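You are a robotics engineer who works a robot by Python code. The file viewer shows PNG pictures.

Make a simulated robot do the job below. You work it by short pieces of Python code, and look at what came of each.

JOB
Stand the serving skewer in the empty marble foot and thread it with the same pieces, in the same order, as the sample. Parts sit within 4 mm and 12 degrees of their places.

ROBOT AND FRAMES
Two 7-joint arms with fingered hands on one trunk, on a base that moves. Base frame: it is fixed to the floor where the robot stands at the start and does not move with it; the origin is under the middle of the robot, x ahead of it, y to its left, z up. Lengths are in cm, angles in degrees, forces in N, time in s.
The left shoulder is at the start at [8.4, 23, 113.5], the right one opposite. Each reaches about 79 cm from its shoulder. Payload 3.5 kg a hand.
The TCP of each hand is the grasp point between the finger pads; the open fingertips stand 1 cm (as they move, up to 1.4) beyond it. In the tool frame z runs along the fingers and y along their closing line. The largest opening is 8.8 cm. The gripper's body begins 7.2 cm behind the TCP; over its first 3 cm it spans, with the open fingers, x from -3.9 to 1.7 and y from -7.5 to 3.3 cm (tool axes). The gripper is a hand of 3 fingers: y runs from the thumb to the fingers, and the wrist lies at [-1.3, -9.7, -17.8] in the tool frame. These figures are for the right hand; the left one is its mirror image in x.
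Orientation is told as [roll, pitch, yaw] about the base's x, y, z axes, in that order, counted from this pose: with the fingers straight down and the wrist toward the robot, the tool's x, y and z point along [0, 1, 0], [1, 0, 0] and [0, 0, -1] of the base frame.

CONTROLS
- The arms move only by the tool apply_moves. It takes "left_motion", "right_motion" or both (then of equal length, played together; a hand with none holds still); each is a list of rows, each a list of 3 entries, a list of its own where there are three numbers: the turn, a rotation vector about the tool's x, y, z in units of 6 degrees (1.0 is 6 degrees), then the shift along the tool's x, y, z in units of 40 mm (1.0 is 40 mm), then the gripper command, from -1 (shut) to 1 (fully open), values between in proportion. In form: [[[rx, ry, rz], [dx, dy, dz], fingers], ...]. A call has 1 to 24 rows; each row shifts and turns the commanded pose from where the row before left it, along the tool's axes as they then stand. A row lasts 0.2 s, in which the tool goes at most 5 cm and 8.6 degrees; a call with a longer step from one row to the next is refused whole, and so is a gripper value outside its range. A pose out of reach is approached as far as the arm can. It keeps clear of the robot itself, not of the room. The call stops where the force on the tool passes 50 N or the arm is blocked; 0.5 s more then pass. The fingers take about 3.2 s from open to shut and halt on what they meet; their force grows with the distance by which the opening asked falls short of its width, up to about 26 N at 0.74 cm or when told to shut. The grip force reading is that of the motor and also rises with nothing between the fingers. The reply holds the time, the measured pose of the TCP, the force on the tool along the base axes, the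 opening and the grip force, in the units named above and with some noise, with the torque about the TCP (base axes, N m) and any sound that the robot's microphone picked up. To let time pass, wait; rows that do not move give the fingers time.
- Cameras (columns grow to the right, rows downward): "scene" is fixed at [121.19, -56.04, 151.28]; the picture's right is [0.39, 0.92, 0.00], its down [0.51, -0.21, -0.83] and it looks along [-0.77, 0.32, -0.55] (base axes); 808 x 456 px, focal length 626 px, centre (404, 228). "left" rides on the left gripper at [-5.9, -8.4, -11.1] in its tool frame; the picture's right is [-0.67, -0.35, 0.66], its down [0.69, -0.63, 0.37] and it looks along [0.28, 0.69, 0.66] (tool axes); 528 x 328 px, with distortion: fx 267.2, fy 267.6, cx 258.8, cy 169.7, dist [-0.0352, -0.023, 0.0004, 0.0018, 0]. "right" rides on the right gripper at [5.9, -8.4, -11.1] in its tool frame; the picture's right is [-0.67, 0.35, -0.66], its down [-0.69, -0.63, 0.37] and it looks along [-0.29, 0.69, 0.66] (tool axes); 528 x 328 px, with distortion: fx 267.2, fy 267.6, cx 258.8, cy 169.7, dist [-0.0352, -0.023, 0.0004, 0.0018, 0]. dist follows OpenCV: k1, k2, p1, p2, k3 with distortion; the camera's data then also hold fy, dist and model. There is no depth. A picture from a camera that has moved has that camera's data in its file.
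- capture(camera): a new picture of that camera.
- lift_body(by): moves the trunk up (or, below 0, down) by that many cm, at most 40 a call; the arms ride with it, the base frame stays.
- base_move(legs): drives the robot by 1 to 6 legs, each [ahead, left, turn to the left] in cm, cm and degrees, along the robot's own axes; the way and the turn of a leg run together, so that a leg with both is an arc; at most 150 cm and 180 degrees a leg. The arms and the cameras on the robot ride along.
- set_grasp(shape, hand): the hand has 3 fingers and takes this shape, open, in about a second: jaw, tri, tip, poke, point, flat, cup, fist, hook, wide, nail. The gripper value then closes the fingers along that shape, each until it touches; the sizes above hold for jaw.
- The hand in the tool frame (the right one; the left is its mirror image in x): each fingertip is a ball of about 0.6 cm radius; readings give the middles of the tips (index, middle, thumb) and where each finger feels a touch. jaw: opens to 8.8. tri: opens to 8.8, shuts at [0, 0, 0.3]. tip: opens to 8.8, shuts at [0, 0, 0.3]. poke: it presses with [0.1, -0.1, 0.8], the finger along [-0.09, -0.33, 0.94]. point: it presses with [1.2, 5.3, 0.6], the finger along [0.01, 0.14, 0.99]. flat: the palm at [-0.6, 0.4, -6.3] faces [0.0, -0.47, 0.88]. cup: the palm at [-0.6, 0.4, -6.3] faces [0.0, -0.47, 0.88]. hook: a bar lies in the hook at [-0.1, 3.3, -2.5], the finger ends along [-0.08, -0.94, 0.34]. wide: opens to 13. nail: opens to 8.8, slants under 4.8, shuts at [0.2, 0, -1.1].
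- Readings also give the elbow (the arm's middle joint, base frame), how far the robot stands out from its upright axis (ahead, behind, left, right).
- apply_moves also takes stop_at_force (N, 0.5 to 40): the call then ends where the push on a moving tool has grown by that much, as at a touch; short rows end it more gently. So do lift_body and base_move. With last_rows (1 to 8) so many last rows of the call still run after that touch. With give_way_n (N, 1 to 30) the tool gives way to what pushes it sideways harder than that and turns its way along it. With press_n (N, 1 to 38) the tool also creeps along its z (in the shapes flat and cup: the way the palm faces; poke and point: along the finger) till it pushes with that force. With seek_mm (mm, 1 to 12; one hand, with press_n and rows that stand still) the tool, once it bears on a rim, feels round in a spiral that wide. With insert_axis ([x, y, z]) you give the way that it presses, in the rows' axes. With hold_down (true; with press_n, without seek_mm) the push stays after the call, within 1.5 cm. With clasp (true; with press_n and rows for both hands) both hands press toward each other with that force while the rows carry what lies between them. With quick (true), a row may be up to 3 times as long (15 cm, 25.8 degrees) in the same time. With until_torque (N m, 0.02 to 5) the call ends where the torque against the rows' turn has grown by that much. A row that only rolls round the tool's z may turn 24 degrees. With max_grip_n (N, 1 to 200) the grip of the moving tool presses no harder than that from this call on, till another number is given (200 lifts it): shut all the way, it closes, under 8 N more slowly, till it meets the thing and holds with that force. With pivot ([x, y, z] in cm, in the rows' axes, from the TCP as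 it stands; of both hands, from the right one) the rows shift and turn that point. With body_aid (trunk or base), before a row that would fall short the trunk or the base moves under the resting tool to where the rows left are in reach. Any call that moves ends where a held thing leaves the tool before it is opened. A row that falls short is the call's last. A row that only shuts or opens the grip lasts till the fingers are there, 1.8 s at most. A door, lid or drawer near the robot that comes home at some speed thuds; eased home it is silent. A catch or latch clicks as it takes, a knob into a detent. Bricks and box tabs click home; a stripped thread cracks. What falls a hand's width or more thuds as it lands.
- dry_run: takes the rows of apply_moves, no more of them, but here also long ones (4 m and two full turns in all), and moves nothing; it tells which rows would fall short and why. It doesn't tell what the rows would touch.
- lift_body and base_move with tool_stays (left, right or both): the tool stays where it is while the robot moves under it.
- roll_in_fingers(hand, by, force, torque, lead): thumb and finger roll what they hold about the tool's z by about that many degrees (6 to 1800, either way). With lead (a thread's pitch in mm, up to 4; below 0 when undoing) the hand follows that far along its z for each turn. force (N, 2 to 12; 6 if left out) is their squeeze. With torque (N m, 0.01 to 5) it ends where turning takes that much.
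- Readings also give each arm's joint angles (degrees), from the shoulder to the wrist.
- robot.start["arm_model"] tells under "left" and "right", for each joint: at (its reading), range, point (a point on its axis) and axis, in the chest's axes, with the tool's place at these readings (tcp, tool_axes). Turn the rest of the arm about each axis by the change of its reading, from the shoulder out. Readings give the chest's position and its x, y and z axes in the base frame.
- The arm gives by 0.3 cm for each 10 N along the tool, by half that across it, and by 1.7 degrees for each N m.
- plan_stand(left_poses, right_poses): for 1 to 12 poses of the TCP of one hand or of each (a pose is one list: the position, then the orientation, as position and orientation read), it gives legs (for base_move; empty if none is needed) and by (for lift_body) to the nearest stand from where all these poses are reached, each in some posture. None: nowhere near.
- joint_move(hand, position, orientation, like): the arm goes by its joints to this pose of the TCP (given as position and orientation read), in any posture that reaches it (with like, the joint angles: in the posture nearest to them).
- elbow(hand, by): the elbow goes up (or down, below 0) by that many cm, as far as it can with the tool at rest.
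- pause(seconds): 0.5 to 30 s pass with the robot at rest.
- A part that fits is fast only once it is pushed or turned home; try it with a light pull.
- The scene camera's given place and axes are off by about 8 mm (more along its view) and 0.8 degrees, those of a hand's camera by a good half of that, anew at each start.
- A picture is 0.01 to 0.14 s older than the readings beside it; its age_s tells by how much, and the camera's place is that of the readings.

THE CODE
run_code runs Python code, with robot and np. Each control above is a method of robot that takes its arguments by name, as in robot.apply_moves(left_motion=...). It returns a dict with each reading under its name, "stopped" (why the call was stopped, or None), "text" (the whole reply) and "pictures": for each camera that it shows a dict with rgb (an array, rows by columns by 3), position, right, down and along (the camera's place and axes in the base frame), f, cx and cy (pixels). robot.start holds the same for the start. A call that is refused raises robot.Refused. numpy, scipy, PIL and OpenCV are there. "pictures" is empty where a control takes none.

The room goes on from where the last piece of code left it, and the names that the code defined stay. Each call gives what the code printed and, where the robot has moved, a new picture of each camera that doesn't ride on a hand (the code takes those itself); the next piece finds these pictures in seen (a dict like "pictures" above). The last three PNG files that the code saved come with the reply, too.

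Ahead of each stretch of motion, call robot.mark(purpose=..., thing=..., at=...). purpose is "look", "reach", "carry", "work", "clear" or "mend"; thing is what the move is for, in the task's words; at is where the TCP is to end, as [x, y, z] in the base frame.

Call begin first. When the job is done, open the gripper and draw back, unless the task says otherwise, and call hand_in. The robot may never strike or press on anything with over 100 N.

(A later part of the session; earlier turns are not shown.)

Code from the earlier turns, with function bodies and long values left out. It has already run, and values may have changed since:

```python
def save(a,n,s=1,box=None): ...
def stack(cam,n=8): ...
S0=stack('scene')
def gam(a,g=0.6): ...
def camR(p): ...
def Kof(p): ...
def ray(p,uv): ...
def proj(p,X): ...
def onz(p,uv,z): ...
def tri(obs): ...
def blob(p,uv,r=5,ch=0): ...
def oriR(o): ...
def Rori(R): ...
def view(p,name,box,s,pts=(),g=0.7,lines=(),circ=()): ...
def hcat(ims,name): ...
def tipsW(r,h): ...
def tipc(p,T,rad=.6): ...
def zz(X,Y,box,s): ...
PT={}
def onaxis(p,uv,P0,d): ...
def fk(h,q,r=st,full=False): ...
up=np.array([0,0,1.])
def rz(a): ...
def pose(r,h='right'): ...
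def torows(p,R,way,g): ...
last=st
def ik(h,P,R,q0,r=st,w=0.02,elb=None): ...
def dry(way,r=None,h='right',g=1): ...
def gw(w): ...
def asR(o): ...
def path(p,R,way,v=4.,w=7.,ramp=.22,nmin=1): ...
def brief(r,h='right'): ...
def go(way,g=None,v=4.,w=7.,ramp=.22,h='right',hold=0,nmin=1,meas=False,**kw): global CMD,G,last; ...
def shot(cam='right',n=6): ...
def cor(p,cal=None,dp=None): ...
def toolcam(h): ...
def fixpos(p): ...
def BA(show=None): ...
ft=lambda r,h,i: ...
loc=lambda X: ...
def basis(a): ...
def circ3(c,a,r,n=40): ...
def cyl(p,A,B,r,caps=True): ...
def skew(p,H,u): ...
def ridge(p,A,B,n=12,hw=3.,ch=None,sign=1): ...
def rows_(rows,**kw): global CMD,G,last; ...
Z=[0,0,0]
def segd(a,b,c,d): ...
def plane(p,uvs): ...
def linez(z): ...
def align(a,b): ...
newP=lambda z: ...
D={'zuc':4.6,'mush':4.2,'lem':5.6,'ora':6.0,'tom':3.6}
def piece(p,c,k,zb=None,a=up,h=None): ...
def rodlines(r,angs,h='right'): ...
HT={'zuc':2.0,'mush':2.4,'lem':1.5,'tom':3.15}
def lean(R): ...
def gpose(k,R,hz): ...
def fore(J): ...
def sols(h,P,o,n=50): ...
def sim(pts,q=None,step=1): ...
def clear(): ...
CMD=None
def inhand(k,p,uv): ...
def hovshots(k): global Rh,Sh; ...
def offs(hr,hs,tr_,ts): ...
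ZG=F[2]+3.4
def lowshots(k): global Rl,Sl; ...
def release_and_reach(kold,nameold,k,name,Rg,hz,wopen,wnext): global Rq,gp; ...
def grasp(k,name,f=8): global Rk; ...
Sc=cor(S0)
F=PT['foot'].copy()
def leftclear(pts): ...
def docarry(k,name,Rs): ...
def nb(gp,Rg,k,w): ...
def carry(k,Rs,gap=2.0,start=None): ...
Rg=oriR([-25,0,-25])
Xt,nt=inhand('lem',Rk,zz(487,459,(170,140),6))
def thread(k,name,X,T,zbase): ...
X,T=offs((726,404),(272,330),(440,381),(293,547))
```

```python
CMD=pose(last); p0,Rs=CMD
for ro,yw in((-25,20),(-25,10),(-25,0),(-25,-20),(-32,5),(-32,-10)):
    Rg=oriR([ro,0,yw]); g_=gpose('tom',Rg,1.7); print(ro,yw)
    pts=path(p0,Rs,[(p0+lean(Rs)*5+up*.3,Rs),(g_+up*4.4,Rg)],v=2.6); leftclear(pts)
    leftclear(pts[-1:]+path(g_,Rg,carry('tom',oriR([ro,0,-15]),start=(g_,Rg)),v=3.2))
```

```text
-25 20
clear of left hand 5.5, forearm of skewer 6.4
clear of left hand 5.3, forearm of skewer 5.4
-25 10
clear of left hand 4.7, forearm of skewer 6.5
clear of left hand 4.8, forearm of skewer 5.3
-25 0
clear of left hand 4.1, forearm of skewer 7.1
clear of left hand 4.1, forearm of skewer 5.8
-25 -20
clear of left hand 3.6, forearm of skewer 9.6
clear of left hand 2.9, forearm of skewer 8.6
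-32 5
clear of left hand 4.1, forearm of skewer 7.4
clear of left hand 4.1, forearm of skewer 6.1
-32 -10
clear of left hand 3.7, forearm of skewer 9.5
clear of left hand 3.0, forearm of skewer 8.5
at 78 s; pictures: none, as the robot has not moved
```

```python
Rg=oriR([-25,0,-3]); gp=gpose('tom',Rg,1.68); pre=gp+up*4.4
way=[(p0+lean(Rs)*5+up*.3,Rs),(pre,Rg)]
d=dry(path(p0,Rs,way,v=2.6,ramp=.28)+[(gp,Rg)]); print(d)
if d.startswith('every'):
    robot.mark(purpose='clear',thing='lemon slice',at=p0.tolist())
    rows_([[Z,Z,gw(7.2)]])
    robot.mark(purpose='reach',thing='tomato',at=gp.tolist())
    go(way,g=lambda t:gw(7.2 if t<.3 else 5.4),v=2.6,ramp=.28); clear()
    Rq=shot(); fixpos(Rq); c=cor(Rq); Sq=shot('scene'); k='tom'
    view(Rq,'a.png',(0,0,528,328),2.4,g=.6,lines=piece(c,PT[k],k,h=HT[k]),pts=[proj(c,PT[k])])
    hcat([view(Sq,None,(280,180,365,320),6,g=.6,lines=skew(Sc,F,-up)),view(Sq,None,(280,180,365,320),6,g=.6)],'b.png')
    print(pre)
```

```text
every row is in reach
right fingertips at the last pose, as now bent (base frame): [[58.5, -12.6, 87.0], [58.4, -13.9, 87.6], [52.5, -12.8, 87.2]]
stopped None t 79.5
   right_position: [47.76, -37.86, 98.05]
   right_orientation: [-25.5, 0.2, -20.1]
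   right_ft_force: [1.1, -0.2, 0.1]
   right_mean force: [-0.19, 0.05, 0.38]
   right_ft_torque: [-0.03, 0.02, -0.01]
   right_grip_width: 7.32
   right_finger_force: 0.0
   right_shape: jaw
   right_fingertips: [[0.4, 4.27, 0.35], [-0.93, 4.1, 0.41], [-0.01, -4.27, 0.31]]
   right_joint angles: [96.6, 90.1, -84.5, 125.1, 94.3, -111.3, 105.9]
   right_elbow: [21.63, -49.52, 119.88]
   right joints allow a turn about the tool's z of: [40.0, -120.0]
   robot x, y, heading: [0.18, 0.23, -0.1]
   chest position: [2.89, -0.25, 111.46]
15 rows
stopped None t 83.7
   right_position: [55.72, -12.81, 91.79]
   right_orientation: [-24.9, 0.1, -2.8]
   right_ft_force: [-0.2, 0.1, 0.2]
   right_ft_torque: [-0.02, -0.01, 0.0]
   right_grip_width: 5.56
   right_finger_force: 0.1
   right_shape: jaw
   right_fingertips: [[0.51, 3.32, 0.3], [-0.93, 3.26, 0.31], [-0.11, -3.22, 0.33]]
   right_joint angles: [98.8, 44.4, -86.2, 102.7, 90.8, -115.2, 114.4]
   right_elbow: [37.63, -32.7, 115.01]
   right joints allow a turn about the tool's z of: [60.0, -140.0]
   robot x, y, heading: [0.18, 0.23, -0.1]
   chest position: [2.9, -0.05, 111.42]
forearm axis to skewer 11.6
[ 55.83 -12.88  91.9 ]
at 84 s; pictures: scene, a.png, b.png
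```

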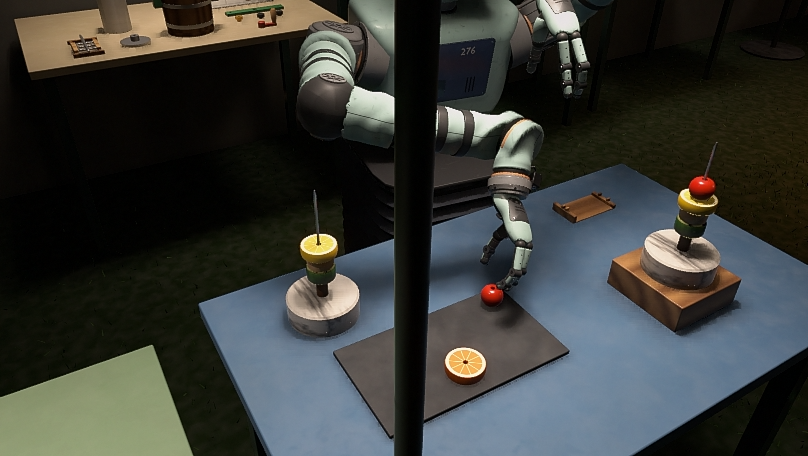

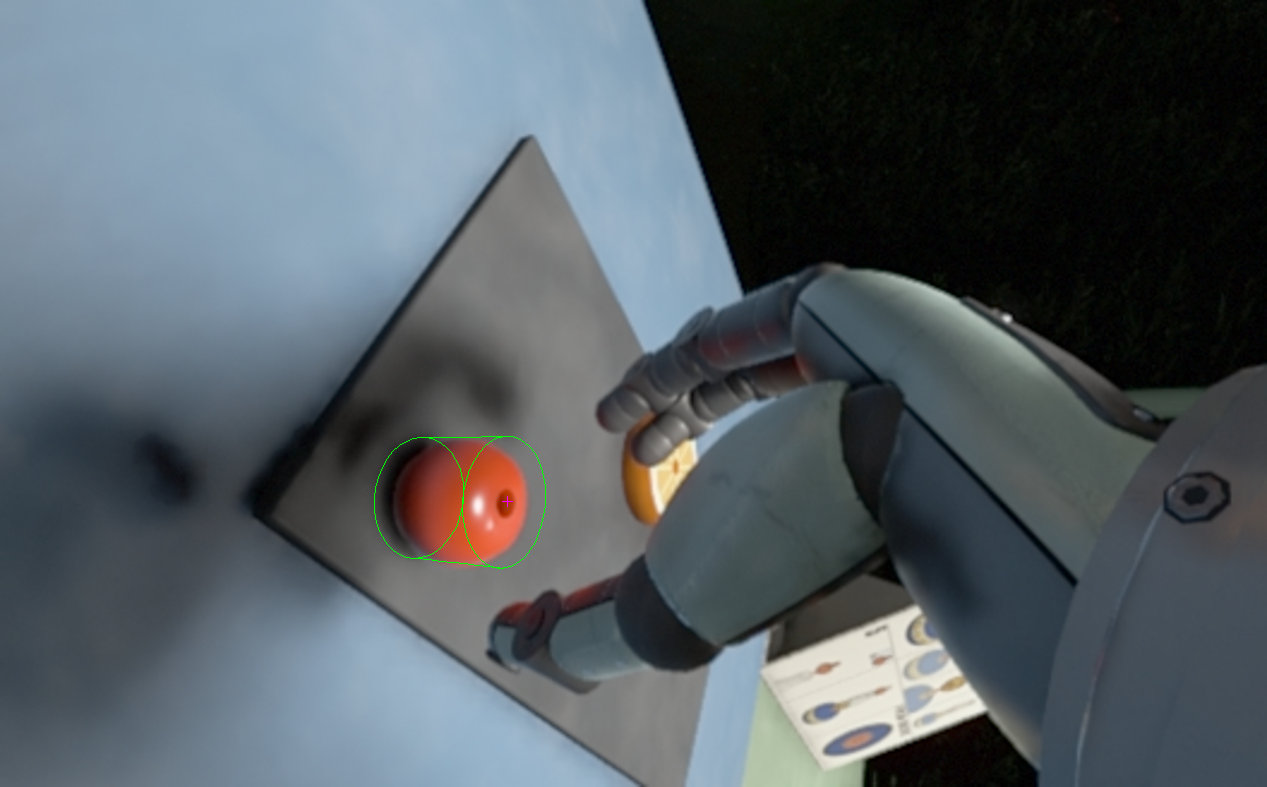

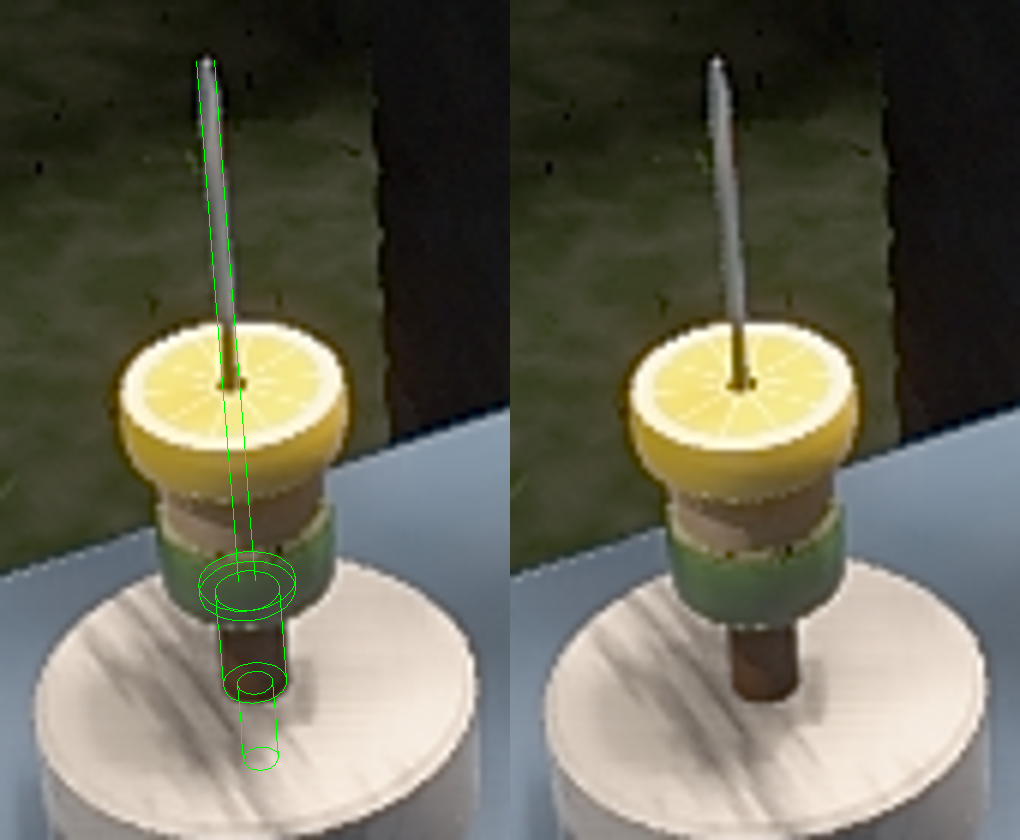

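```python
gp=gpose('tom',Rg,1.8)+np.array([.13,-.05,0])
grasp('tom','tomato',f=7)
```

```text
5 rows
stopped None t 85.1
   right_position: [55.8, -12.87, 87.59]
   right_orientation: [-25.0, 0.1, -2.8]
   right_ft_force: [0.4, 0.3, 0.5]
   right_ft_torque: [0.0, 0.0, -0.03]
   right_grip_width: 5.56
   right_finger_force: 0.1
   right_shape: jaw
   right_fingertips: [[0.51, 3.32, 0.3], [-0.93, 3.26, 0.31], [-0.11, -3.22, 0.33]]
   right_joint angles: [94.4, 42.2, -87.8, 100.7, 84.5, -112.2, 114.5]
   right_elbow: [37.32, -32.45, 112.39]
   right joints allow a turn about the tool's z of: [70.0, -150.0]
   robot x, y, heading: [0.18, 0.23, -0.1]
   chest position: [2.91, -0.05, 111.42]
forearm axis to skewer 9.9
stopped None t 86.8
   right_position: [55.79, -12.87, 87.61]
   right_orientation: [-25.0, 0.1, -2.9]
   right_ft_force: [0.2, -1.1, 0.3]
   right_mean force: [-0.08, -0.14, 0.19]
   right_ft_torque: [-0.01, 0.05, 0.0]
   right_grip_width: 2.76
   right_finger_force: 6.8
   right_shape: jaw
   right_fingertips: [[0.51, 1.91, 0.42], [-0.92, 1.91, 0.33], [-0.02, -2.35, 0.31]]
   right_touch: [[0.44, 1.4, 0.28], [-0.71, 1.53, 0.25], [0.13, -1.88, 0.31]]
   right_joint angles: [94.4, 42.2, -87.8, 100.8, 84.5, -112.2, 114.5]
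   right_elbow: [37.32, -32.45, 112.39]
   right joints allow a turn about the tool's z of: [70.0, -150.0]
   robot x, y, heading: [0.18, 0.23, -0.1]
   chest position: [2.9, -0.04, 111.42]
at 87 s; pictures: scene, a.png
```

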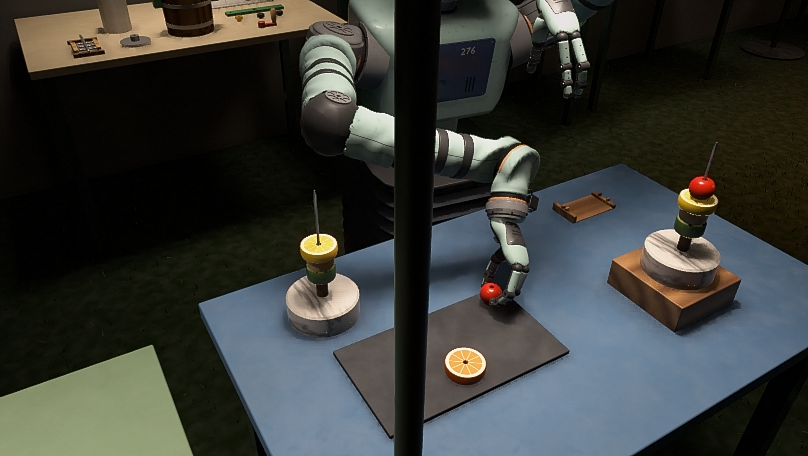

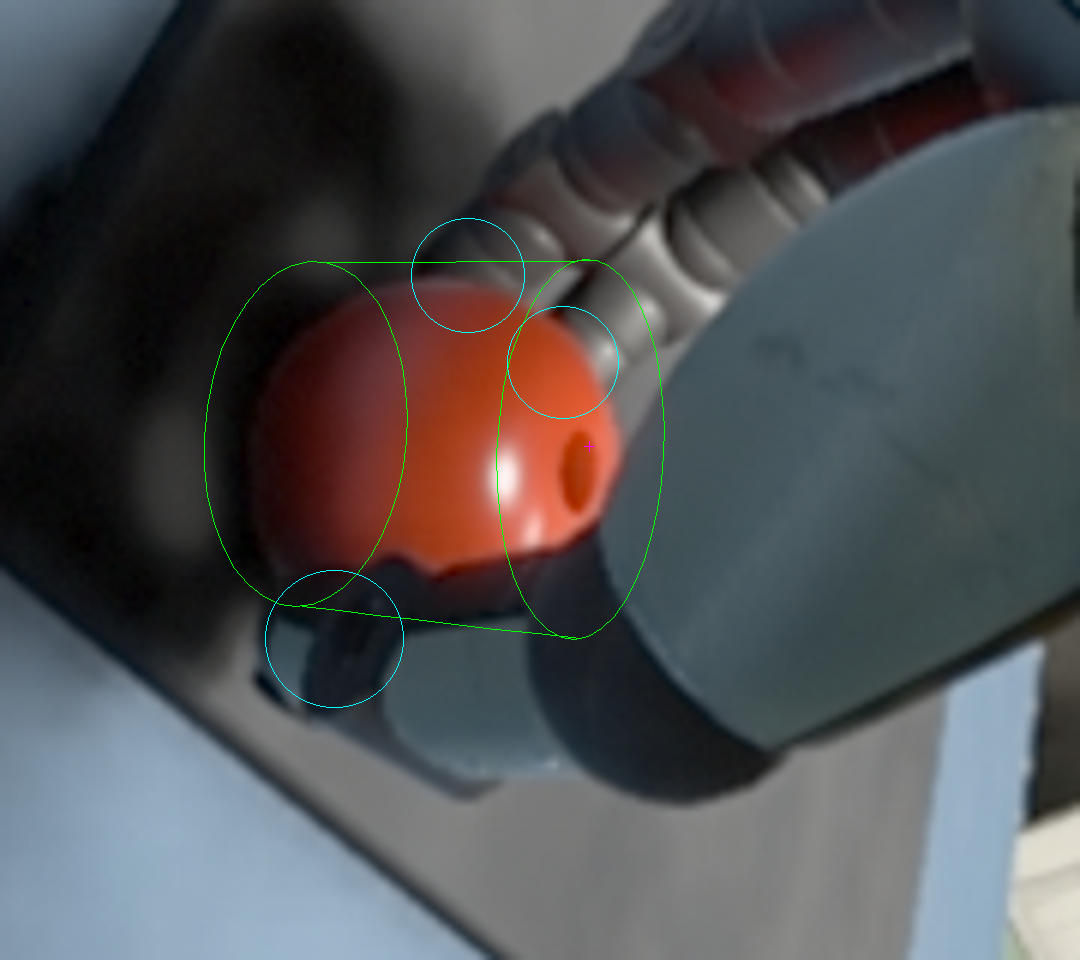

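```python
Xt,nt=inhand('tom',Rk,zz(579,472,(170,140),6)); print(Xt,nt)
_c=carry
carry=lambda k,Rs: _c(k,Rs,gap=1.6)
docarry('tom','tomato',oriR([-25,0,-15]))
```

```text
[-0.73 -0.27 -1.1 ] [-0.42 -0.   -0.91]
clear of left hand 3.9, forearm of skewer 5.9
every row is in reach
right fingertips at the last pose, as now bent (base frame): [[49.7, -38.3, 95.2], [49.3, -39.5, 95.9], [45.5, -37.6, 95.5]]
16 rows
stopped None t 90.9
   right_position: [47.67, -38.14, 110.83]
   right_orientation: [-24.7, 0.3, -14.8]
   right_ft_force: [-0.1, -0.1, 0.1]
   right_ft_torque: [0.02, -0.01, 0.01]
   right_grip_width: 2.69
   right_finger_force: 7.1
   right_shape: jaw
   right_fingertips: [[0.57, 1.8, 0.27], [-0.91, 1.78, 0.25], [-0.02, -2.35, 0.31]]
   right_touch: [[0.52, 1.55, 0.32], [-0.7, 1.35, 0.28], [0.08, -1.96, 0.29]]
   right_joint angles: [110.9, 94.3, -77.4, 119.3, 112.6, -120.1, 92.2]
   right_elbow: [19.38, -49.38, 123.57]
   right joints allow a turn about the tool's z of: [70.0, -90.0]
   robot x, y, heading: [0.18, 0.23, -0.1]
   chest position: [2.88, -0.19, 111.32]
at 91 s; pictures: scene, a.png, b.png
```

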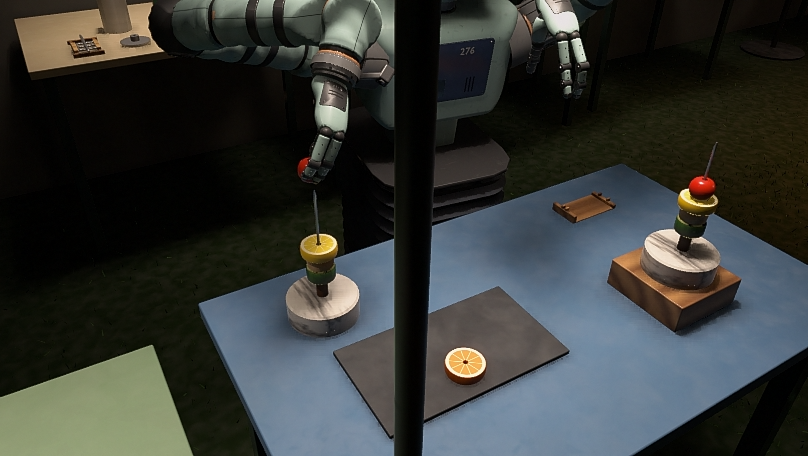

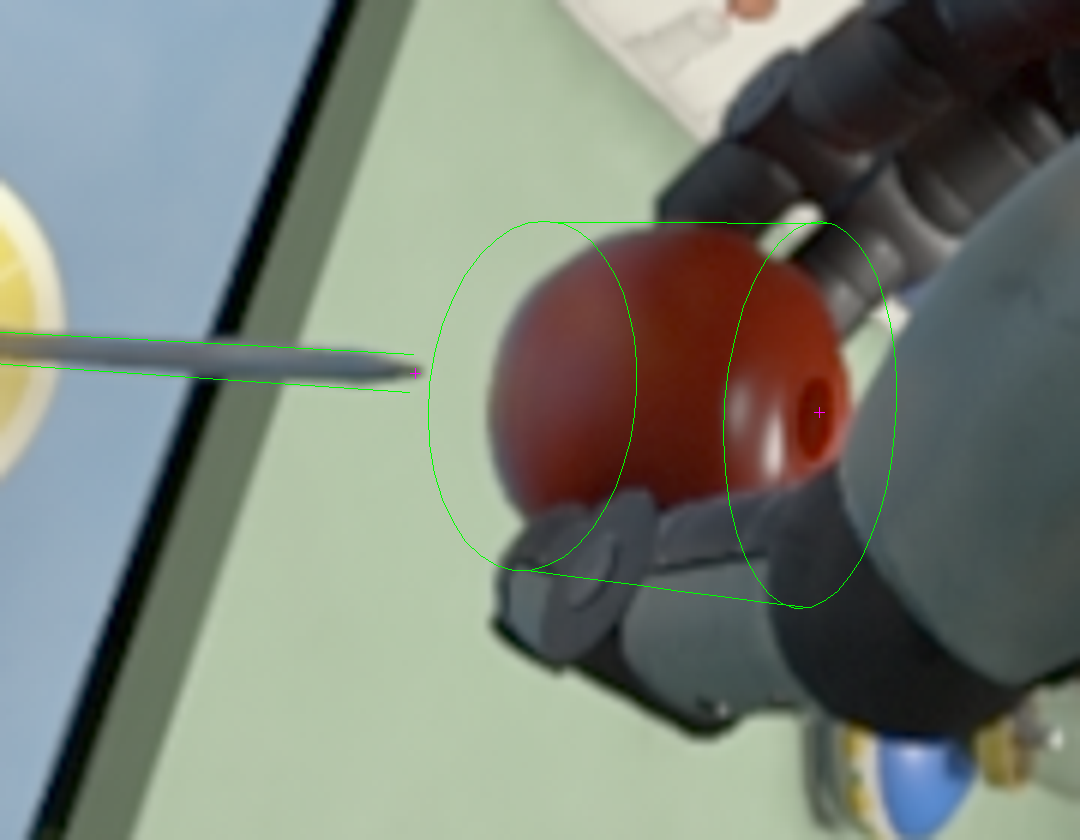

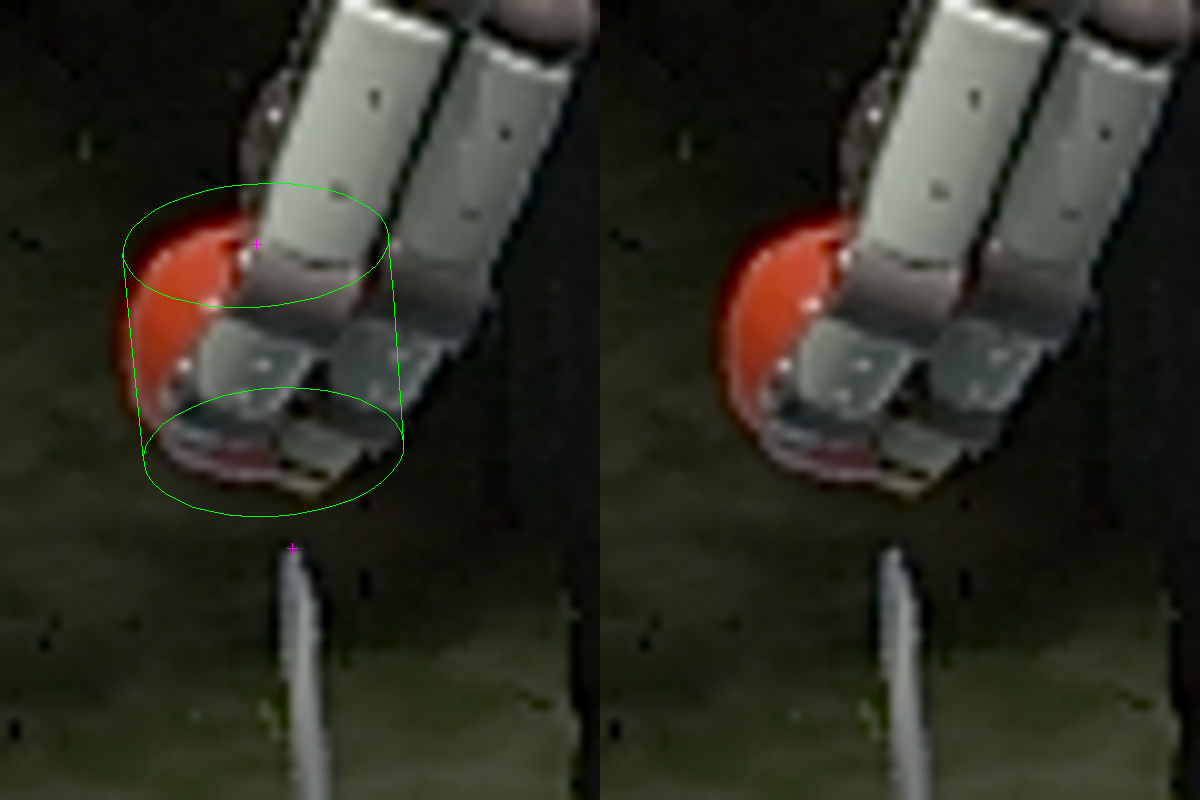

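```python
X,T=offs((815,418),(252,245),(424,371),(293,548))
thread('tom','tomato',X,T,ZG+5.92)
```

```text
hole [ 47.27 -38.32 112.11] [array([-0.3, -0.3]), array([-0.1, -0.1])] pred [ 47.36 -38.27 112.14] tip [ 47.42 -38.13 107.49] [array([-0.2, -0.3]), array([-0.1, -0.1])] d [ 0.16  0.19 -4.62]
1.468190292484337 [ 47.86 -37.82 100.15]
18 rows
stopped None t 95.9
   right_position: [47.73, -37.99, 100.06]
   right_orientation: [-24.7, 0.3, -14.8]
   right_ft_force: [-0.2, -0.2, 0.6]
   right_ft_torque: [-0.01, -0.04, 0.01]
   right_grip_width: 2.69
   right_finger_force: 6.8
   right_shape: jaw
   right_fingertips: [[0.57, 1.77, 0.34], [-0.91, 1.78, 0.25], [-0.05, -2.39, 0.32]]
   right_touch: [[0.37, 1.39, 0.26], [-0.7, 1.42, 0.34], [-0.03, -1.83, 0.29]]
   right_joint angles: [96.9, 93.1, -81.2, 126.0, 94.1, -107.3, 97.3]
   right_elbow: [20.35, -50.09, 120.52]
   right joints allow a turn about the tool's z of: [50.0, -120.0]
   robot x, y, heading: [0.18, 0.23, -0.1]
   chest position: [2.88, -0.19, 111.32]
at 96 s; pictures: scene, a.png, b.png
```

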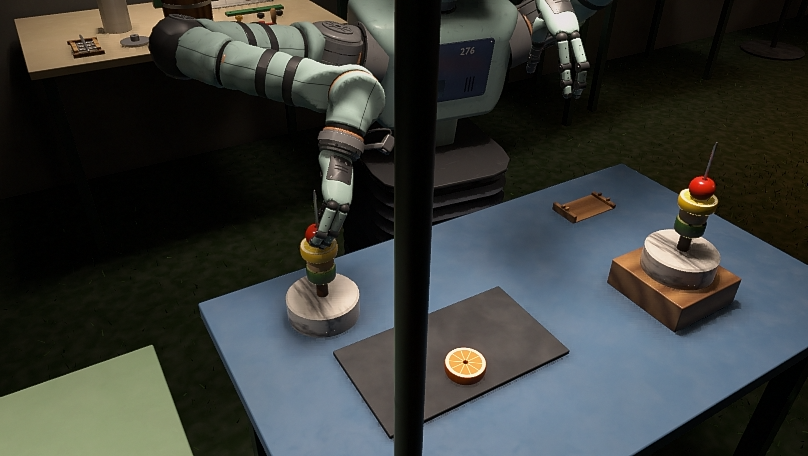

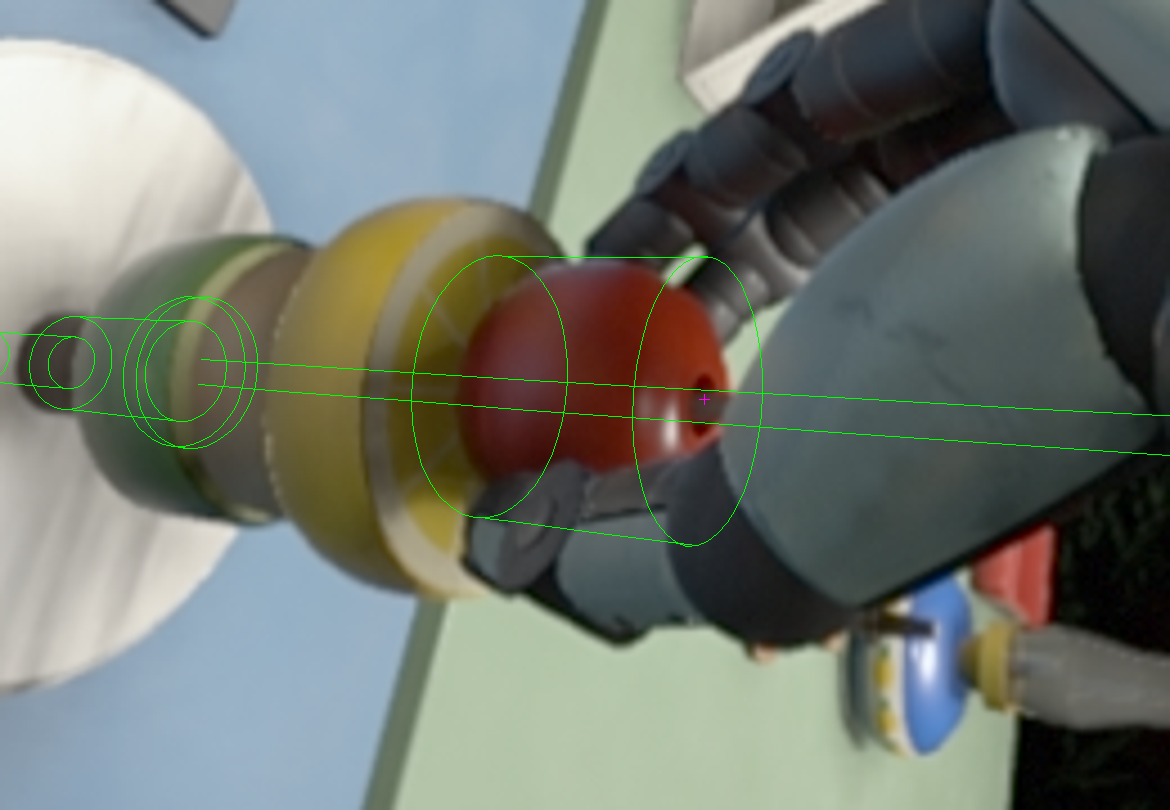

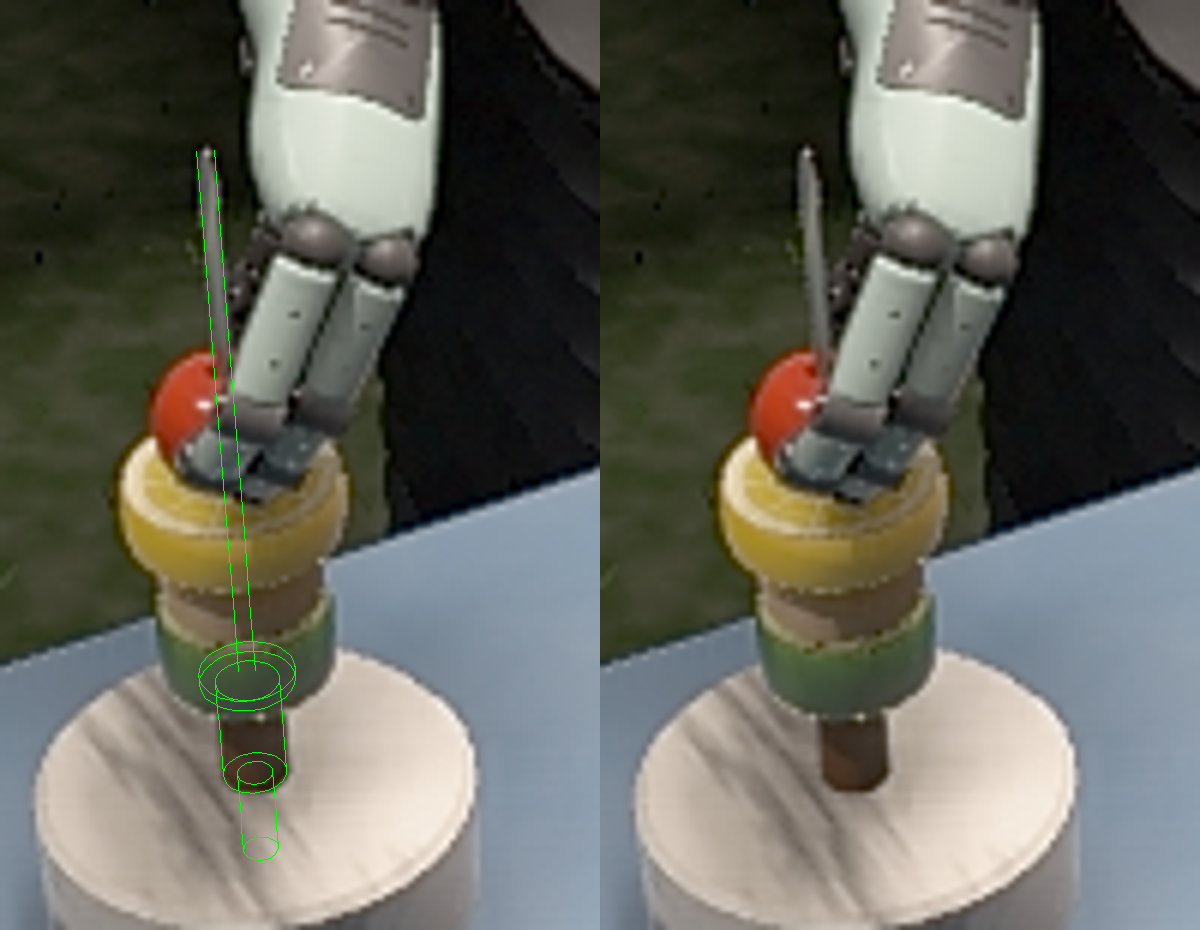

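```python
p0,Rs=CMD; end=p0+lean(Rs)*12+up*2.0
way=[(p0+lean(Rs)*5+up*.8,Rs),(end,Rs)]; pts=path(p0,Rs,way,v=2.4,ramp=.3); m=leftclear(pts); d=dry(pts); print(d)
if m>2.5 and d.startswith('every'):
    robot.mark(purpose='clear',thing='tomato',at=end.tolist())
    rows_([[Z,Z,gw(5.4)]])
    go(way,g=1,v=2.4,ramp=.3); clear()
    Re=shot(); fixpos(Re); c=cor(Re); Se=shot('scene')
    def stackl(p,B):
        z=3.4; L=[]
        for k in('zuc','mush','lem','tom'):
            z+=HT[k]; L+=[proj(p,circ3(B+up*z,up,D[k]/2 if k!='tom' else .4))]
        return L+cyl(p,B,B+up*3,.8)+cyl(p,B+up*12.5,B+up*18.45,.2,False)
    Bs=np.r_[PT['stom'][:2],PT['sbase'][2]-.05]
    view(Re,'a.png',(0,0,528,328),2.4,g=.6,lines=stackl(c,F))
    hcat([view(Se,None,(280,180,365,340),6,g=.6,lines=stackl(Sc,F)),view(Se,None,(640,132,735,292),6,g=.6,lines=stackl(Sc,Bs))],'b.png')
    save(np.clip(np.abs(Se['rgb']-S0['rgb'])*3,0,255),'c.png',1.5)
```

```text
clear of left hand 7.2, forearm of skewer 11.0
every row is in reach
right fingertips at the last pose, as now bent (base frame): [[52.9, -26.3, 101.7], [52.5, -27.5, 102.3], [48.7, -25.7, 101.9]]
stopped None t 97.4
   right_position: [47.78, -37.93, 100.15]
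   right_orientation: [-24.7, 0.3, -14.8]
   right_ft_force: [-0.1, 0.6, -0.4]
   right_mean force: [0.13, 0.24, 0.11]
   right_ft_torque: [-0.03, -0.03, 0.0]
   right_grip_width: 5.59
   right_finger_force: 0.0
   right_shape: jaw
   right_fingertips: [[0.5, 3.34, 0.4], [-1.0, 3.2, 0.32], [0.03, -3.36, 0.36]]
   right_joint angles: [96.9, 93.2, -81.2, 125.9, 94.0, -107.2, 97.1]
   right_elbow: [20.24, -50.39, 120.39]
   right joints allow a turn about the tool's z of: [50.0, -120.0]
   robot x, y, heading: [0.18, 0.23, -0.1]
   chest position: [2.89, -0.19, 111.32]
8 rows
stopped None t 99.5
   right_position: [50.94, -26.26, 102.21]
   right_orientation: [-24.8, 0.2, -14.7]
   right_ft_force: [-0.1, 0.3, 0.0]
   right_ft_torque: [-0.03, -0.02, -0.01]
   right_grip_width: 8.71
   right_finger_force: 0.0
   right_shape: jaw
   right_fingertips: [[0.49, 4.75, 0.32], [-0.95, 4.97, 0.33], [-0.01, -5.08, 0.05]]
   right_joint angles: [107.9, 71.2, -84.6, 118.3, 108.6, -123.2, 116.7]
   right_elbow: [29.77, -43.01, 122.09]
   right joints allow a turn about the tool's z of: [70.0, -120.0]
   robot x, y, heading: [0.18, 0.23, -0.1]
   chest position: [2.92, -0.15, 111.32]
forearm axis to skewer 18.1
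at 100 s; pictures: scene, a.png, b.png, c.png
```

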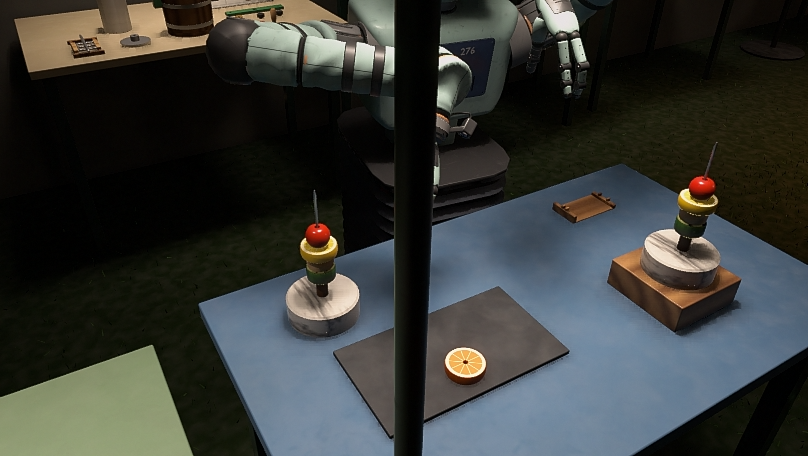

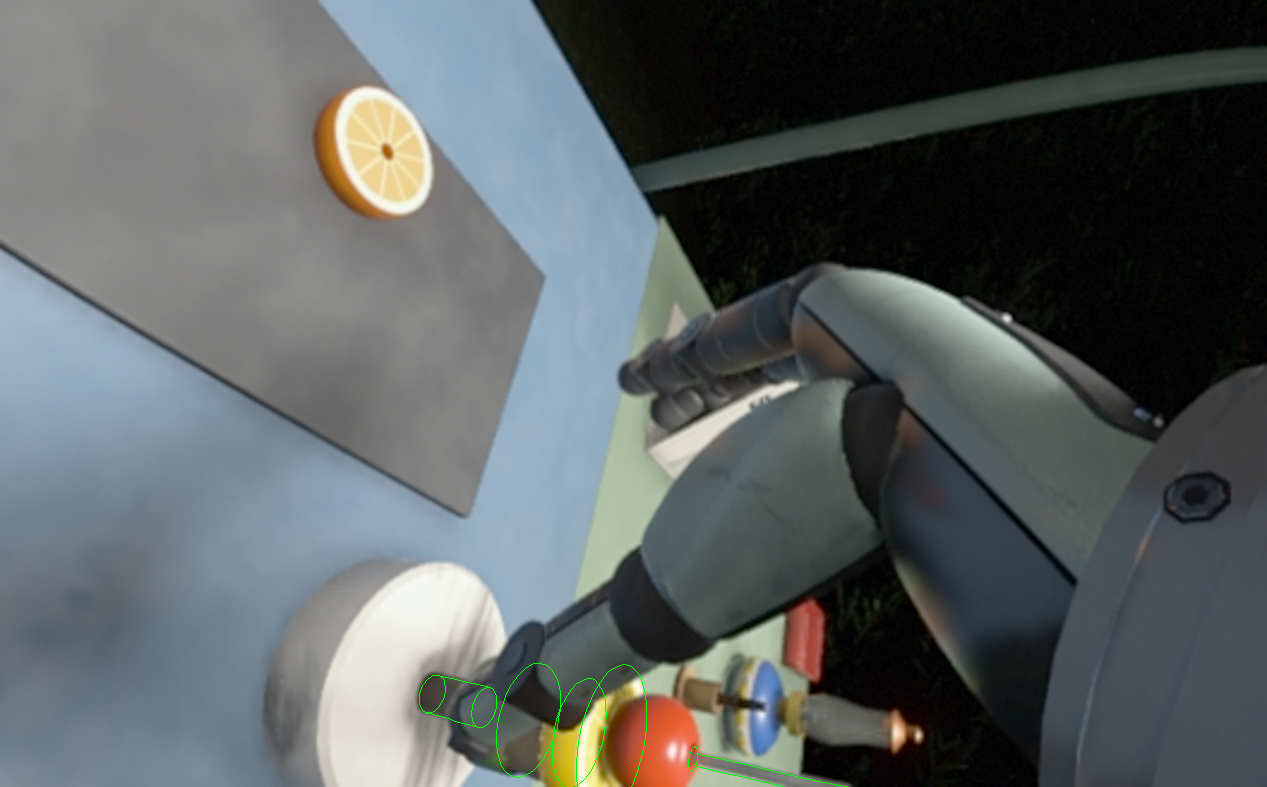

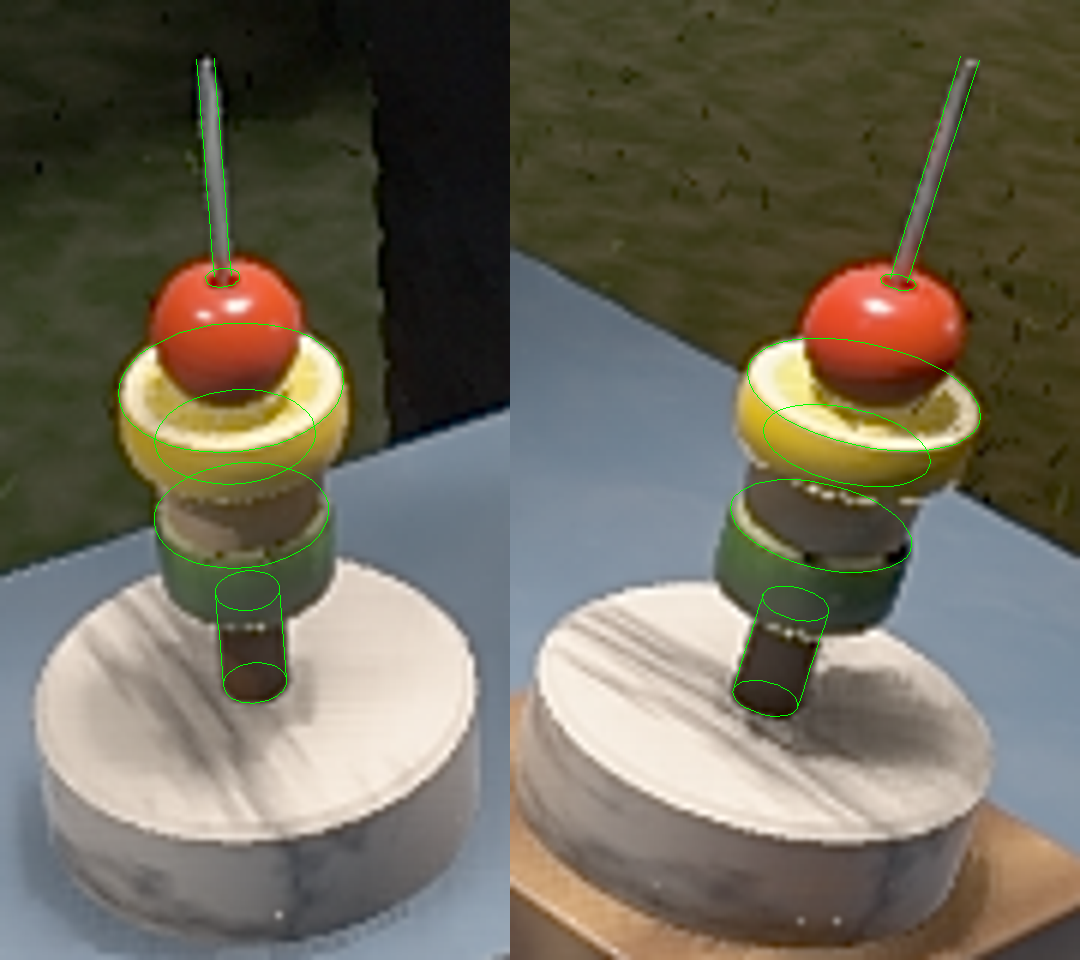

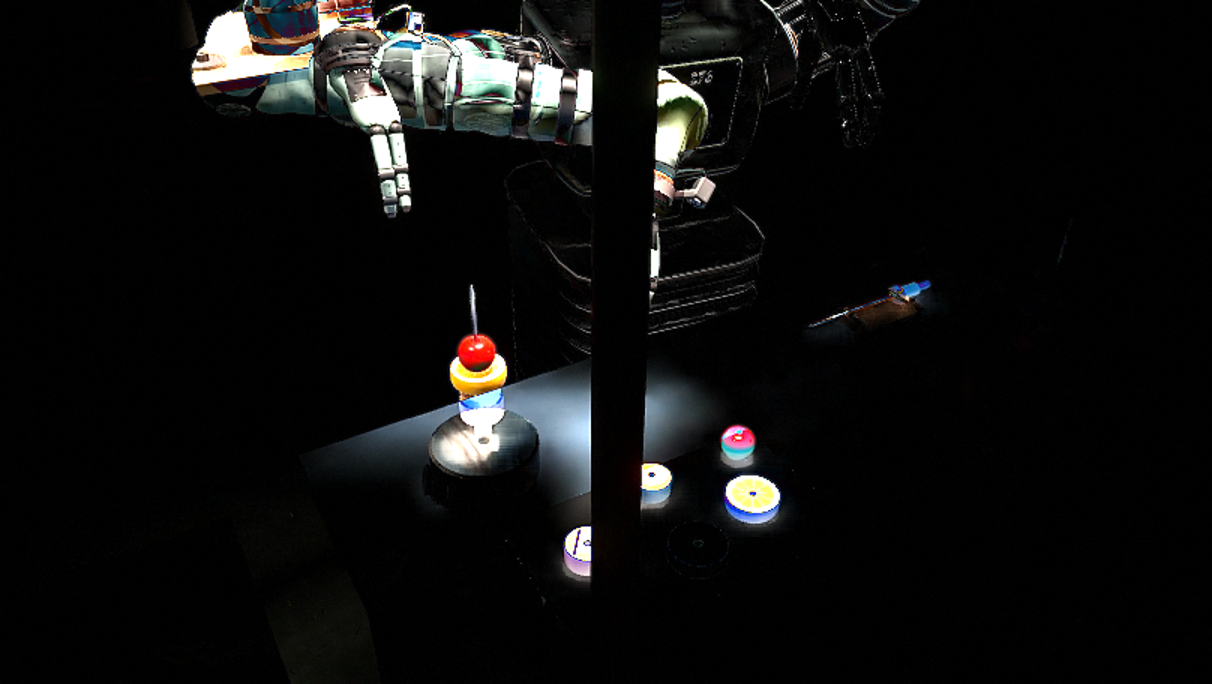

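Request:
hand_in()

```text
Handed in.
```

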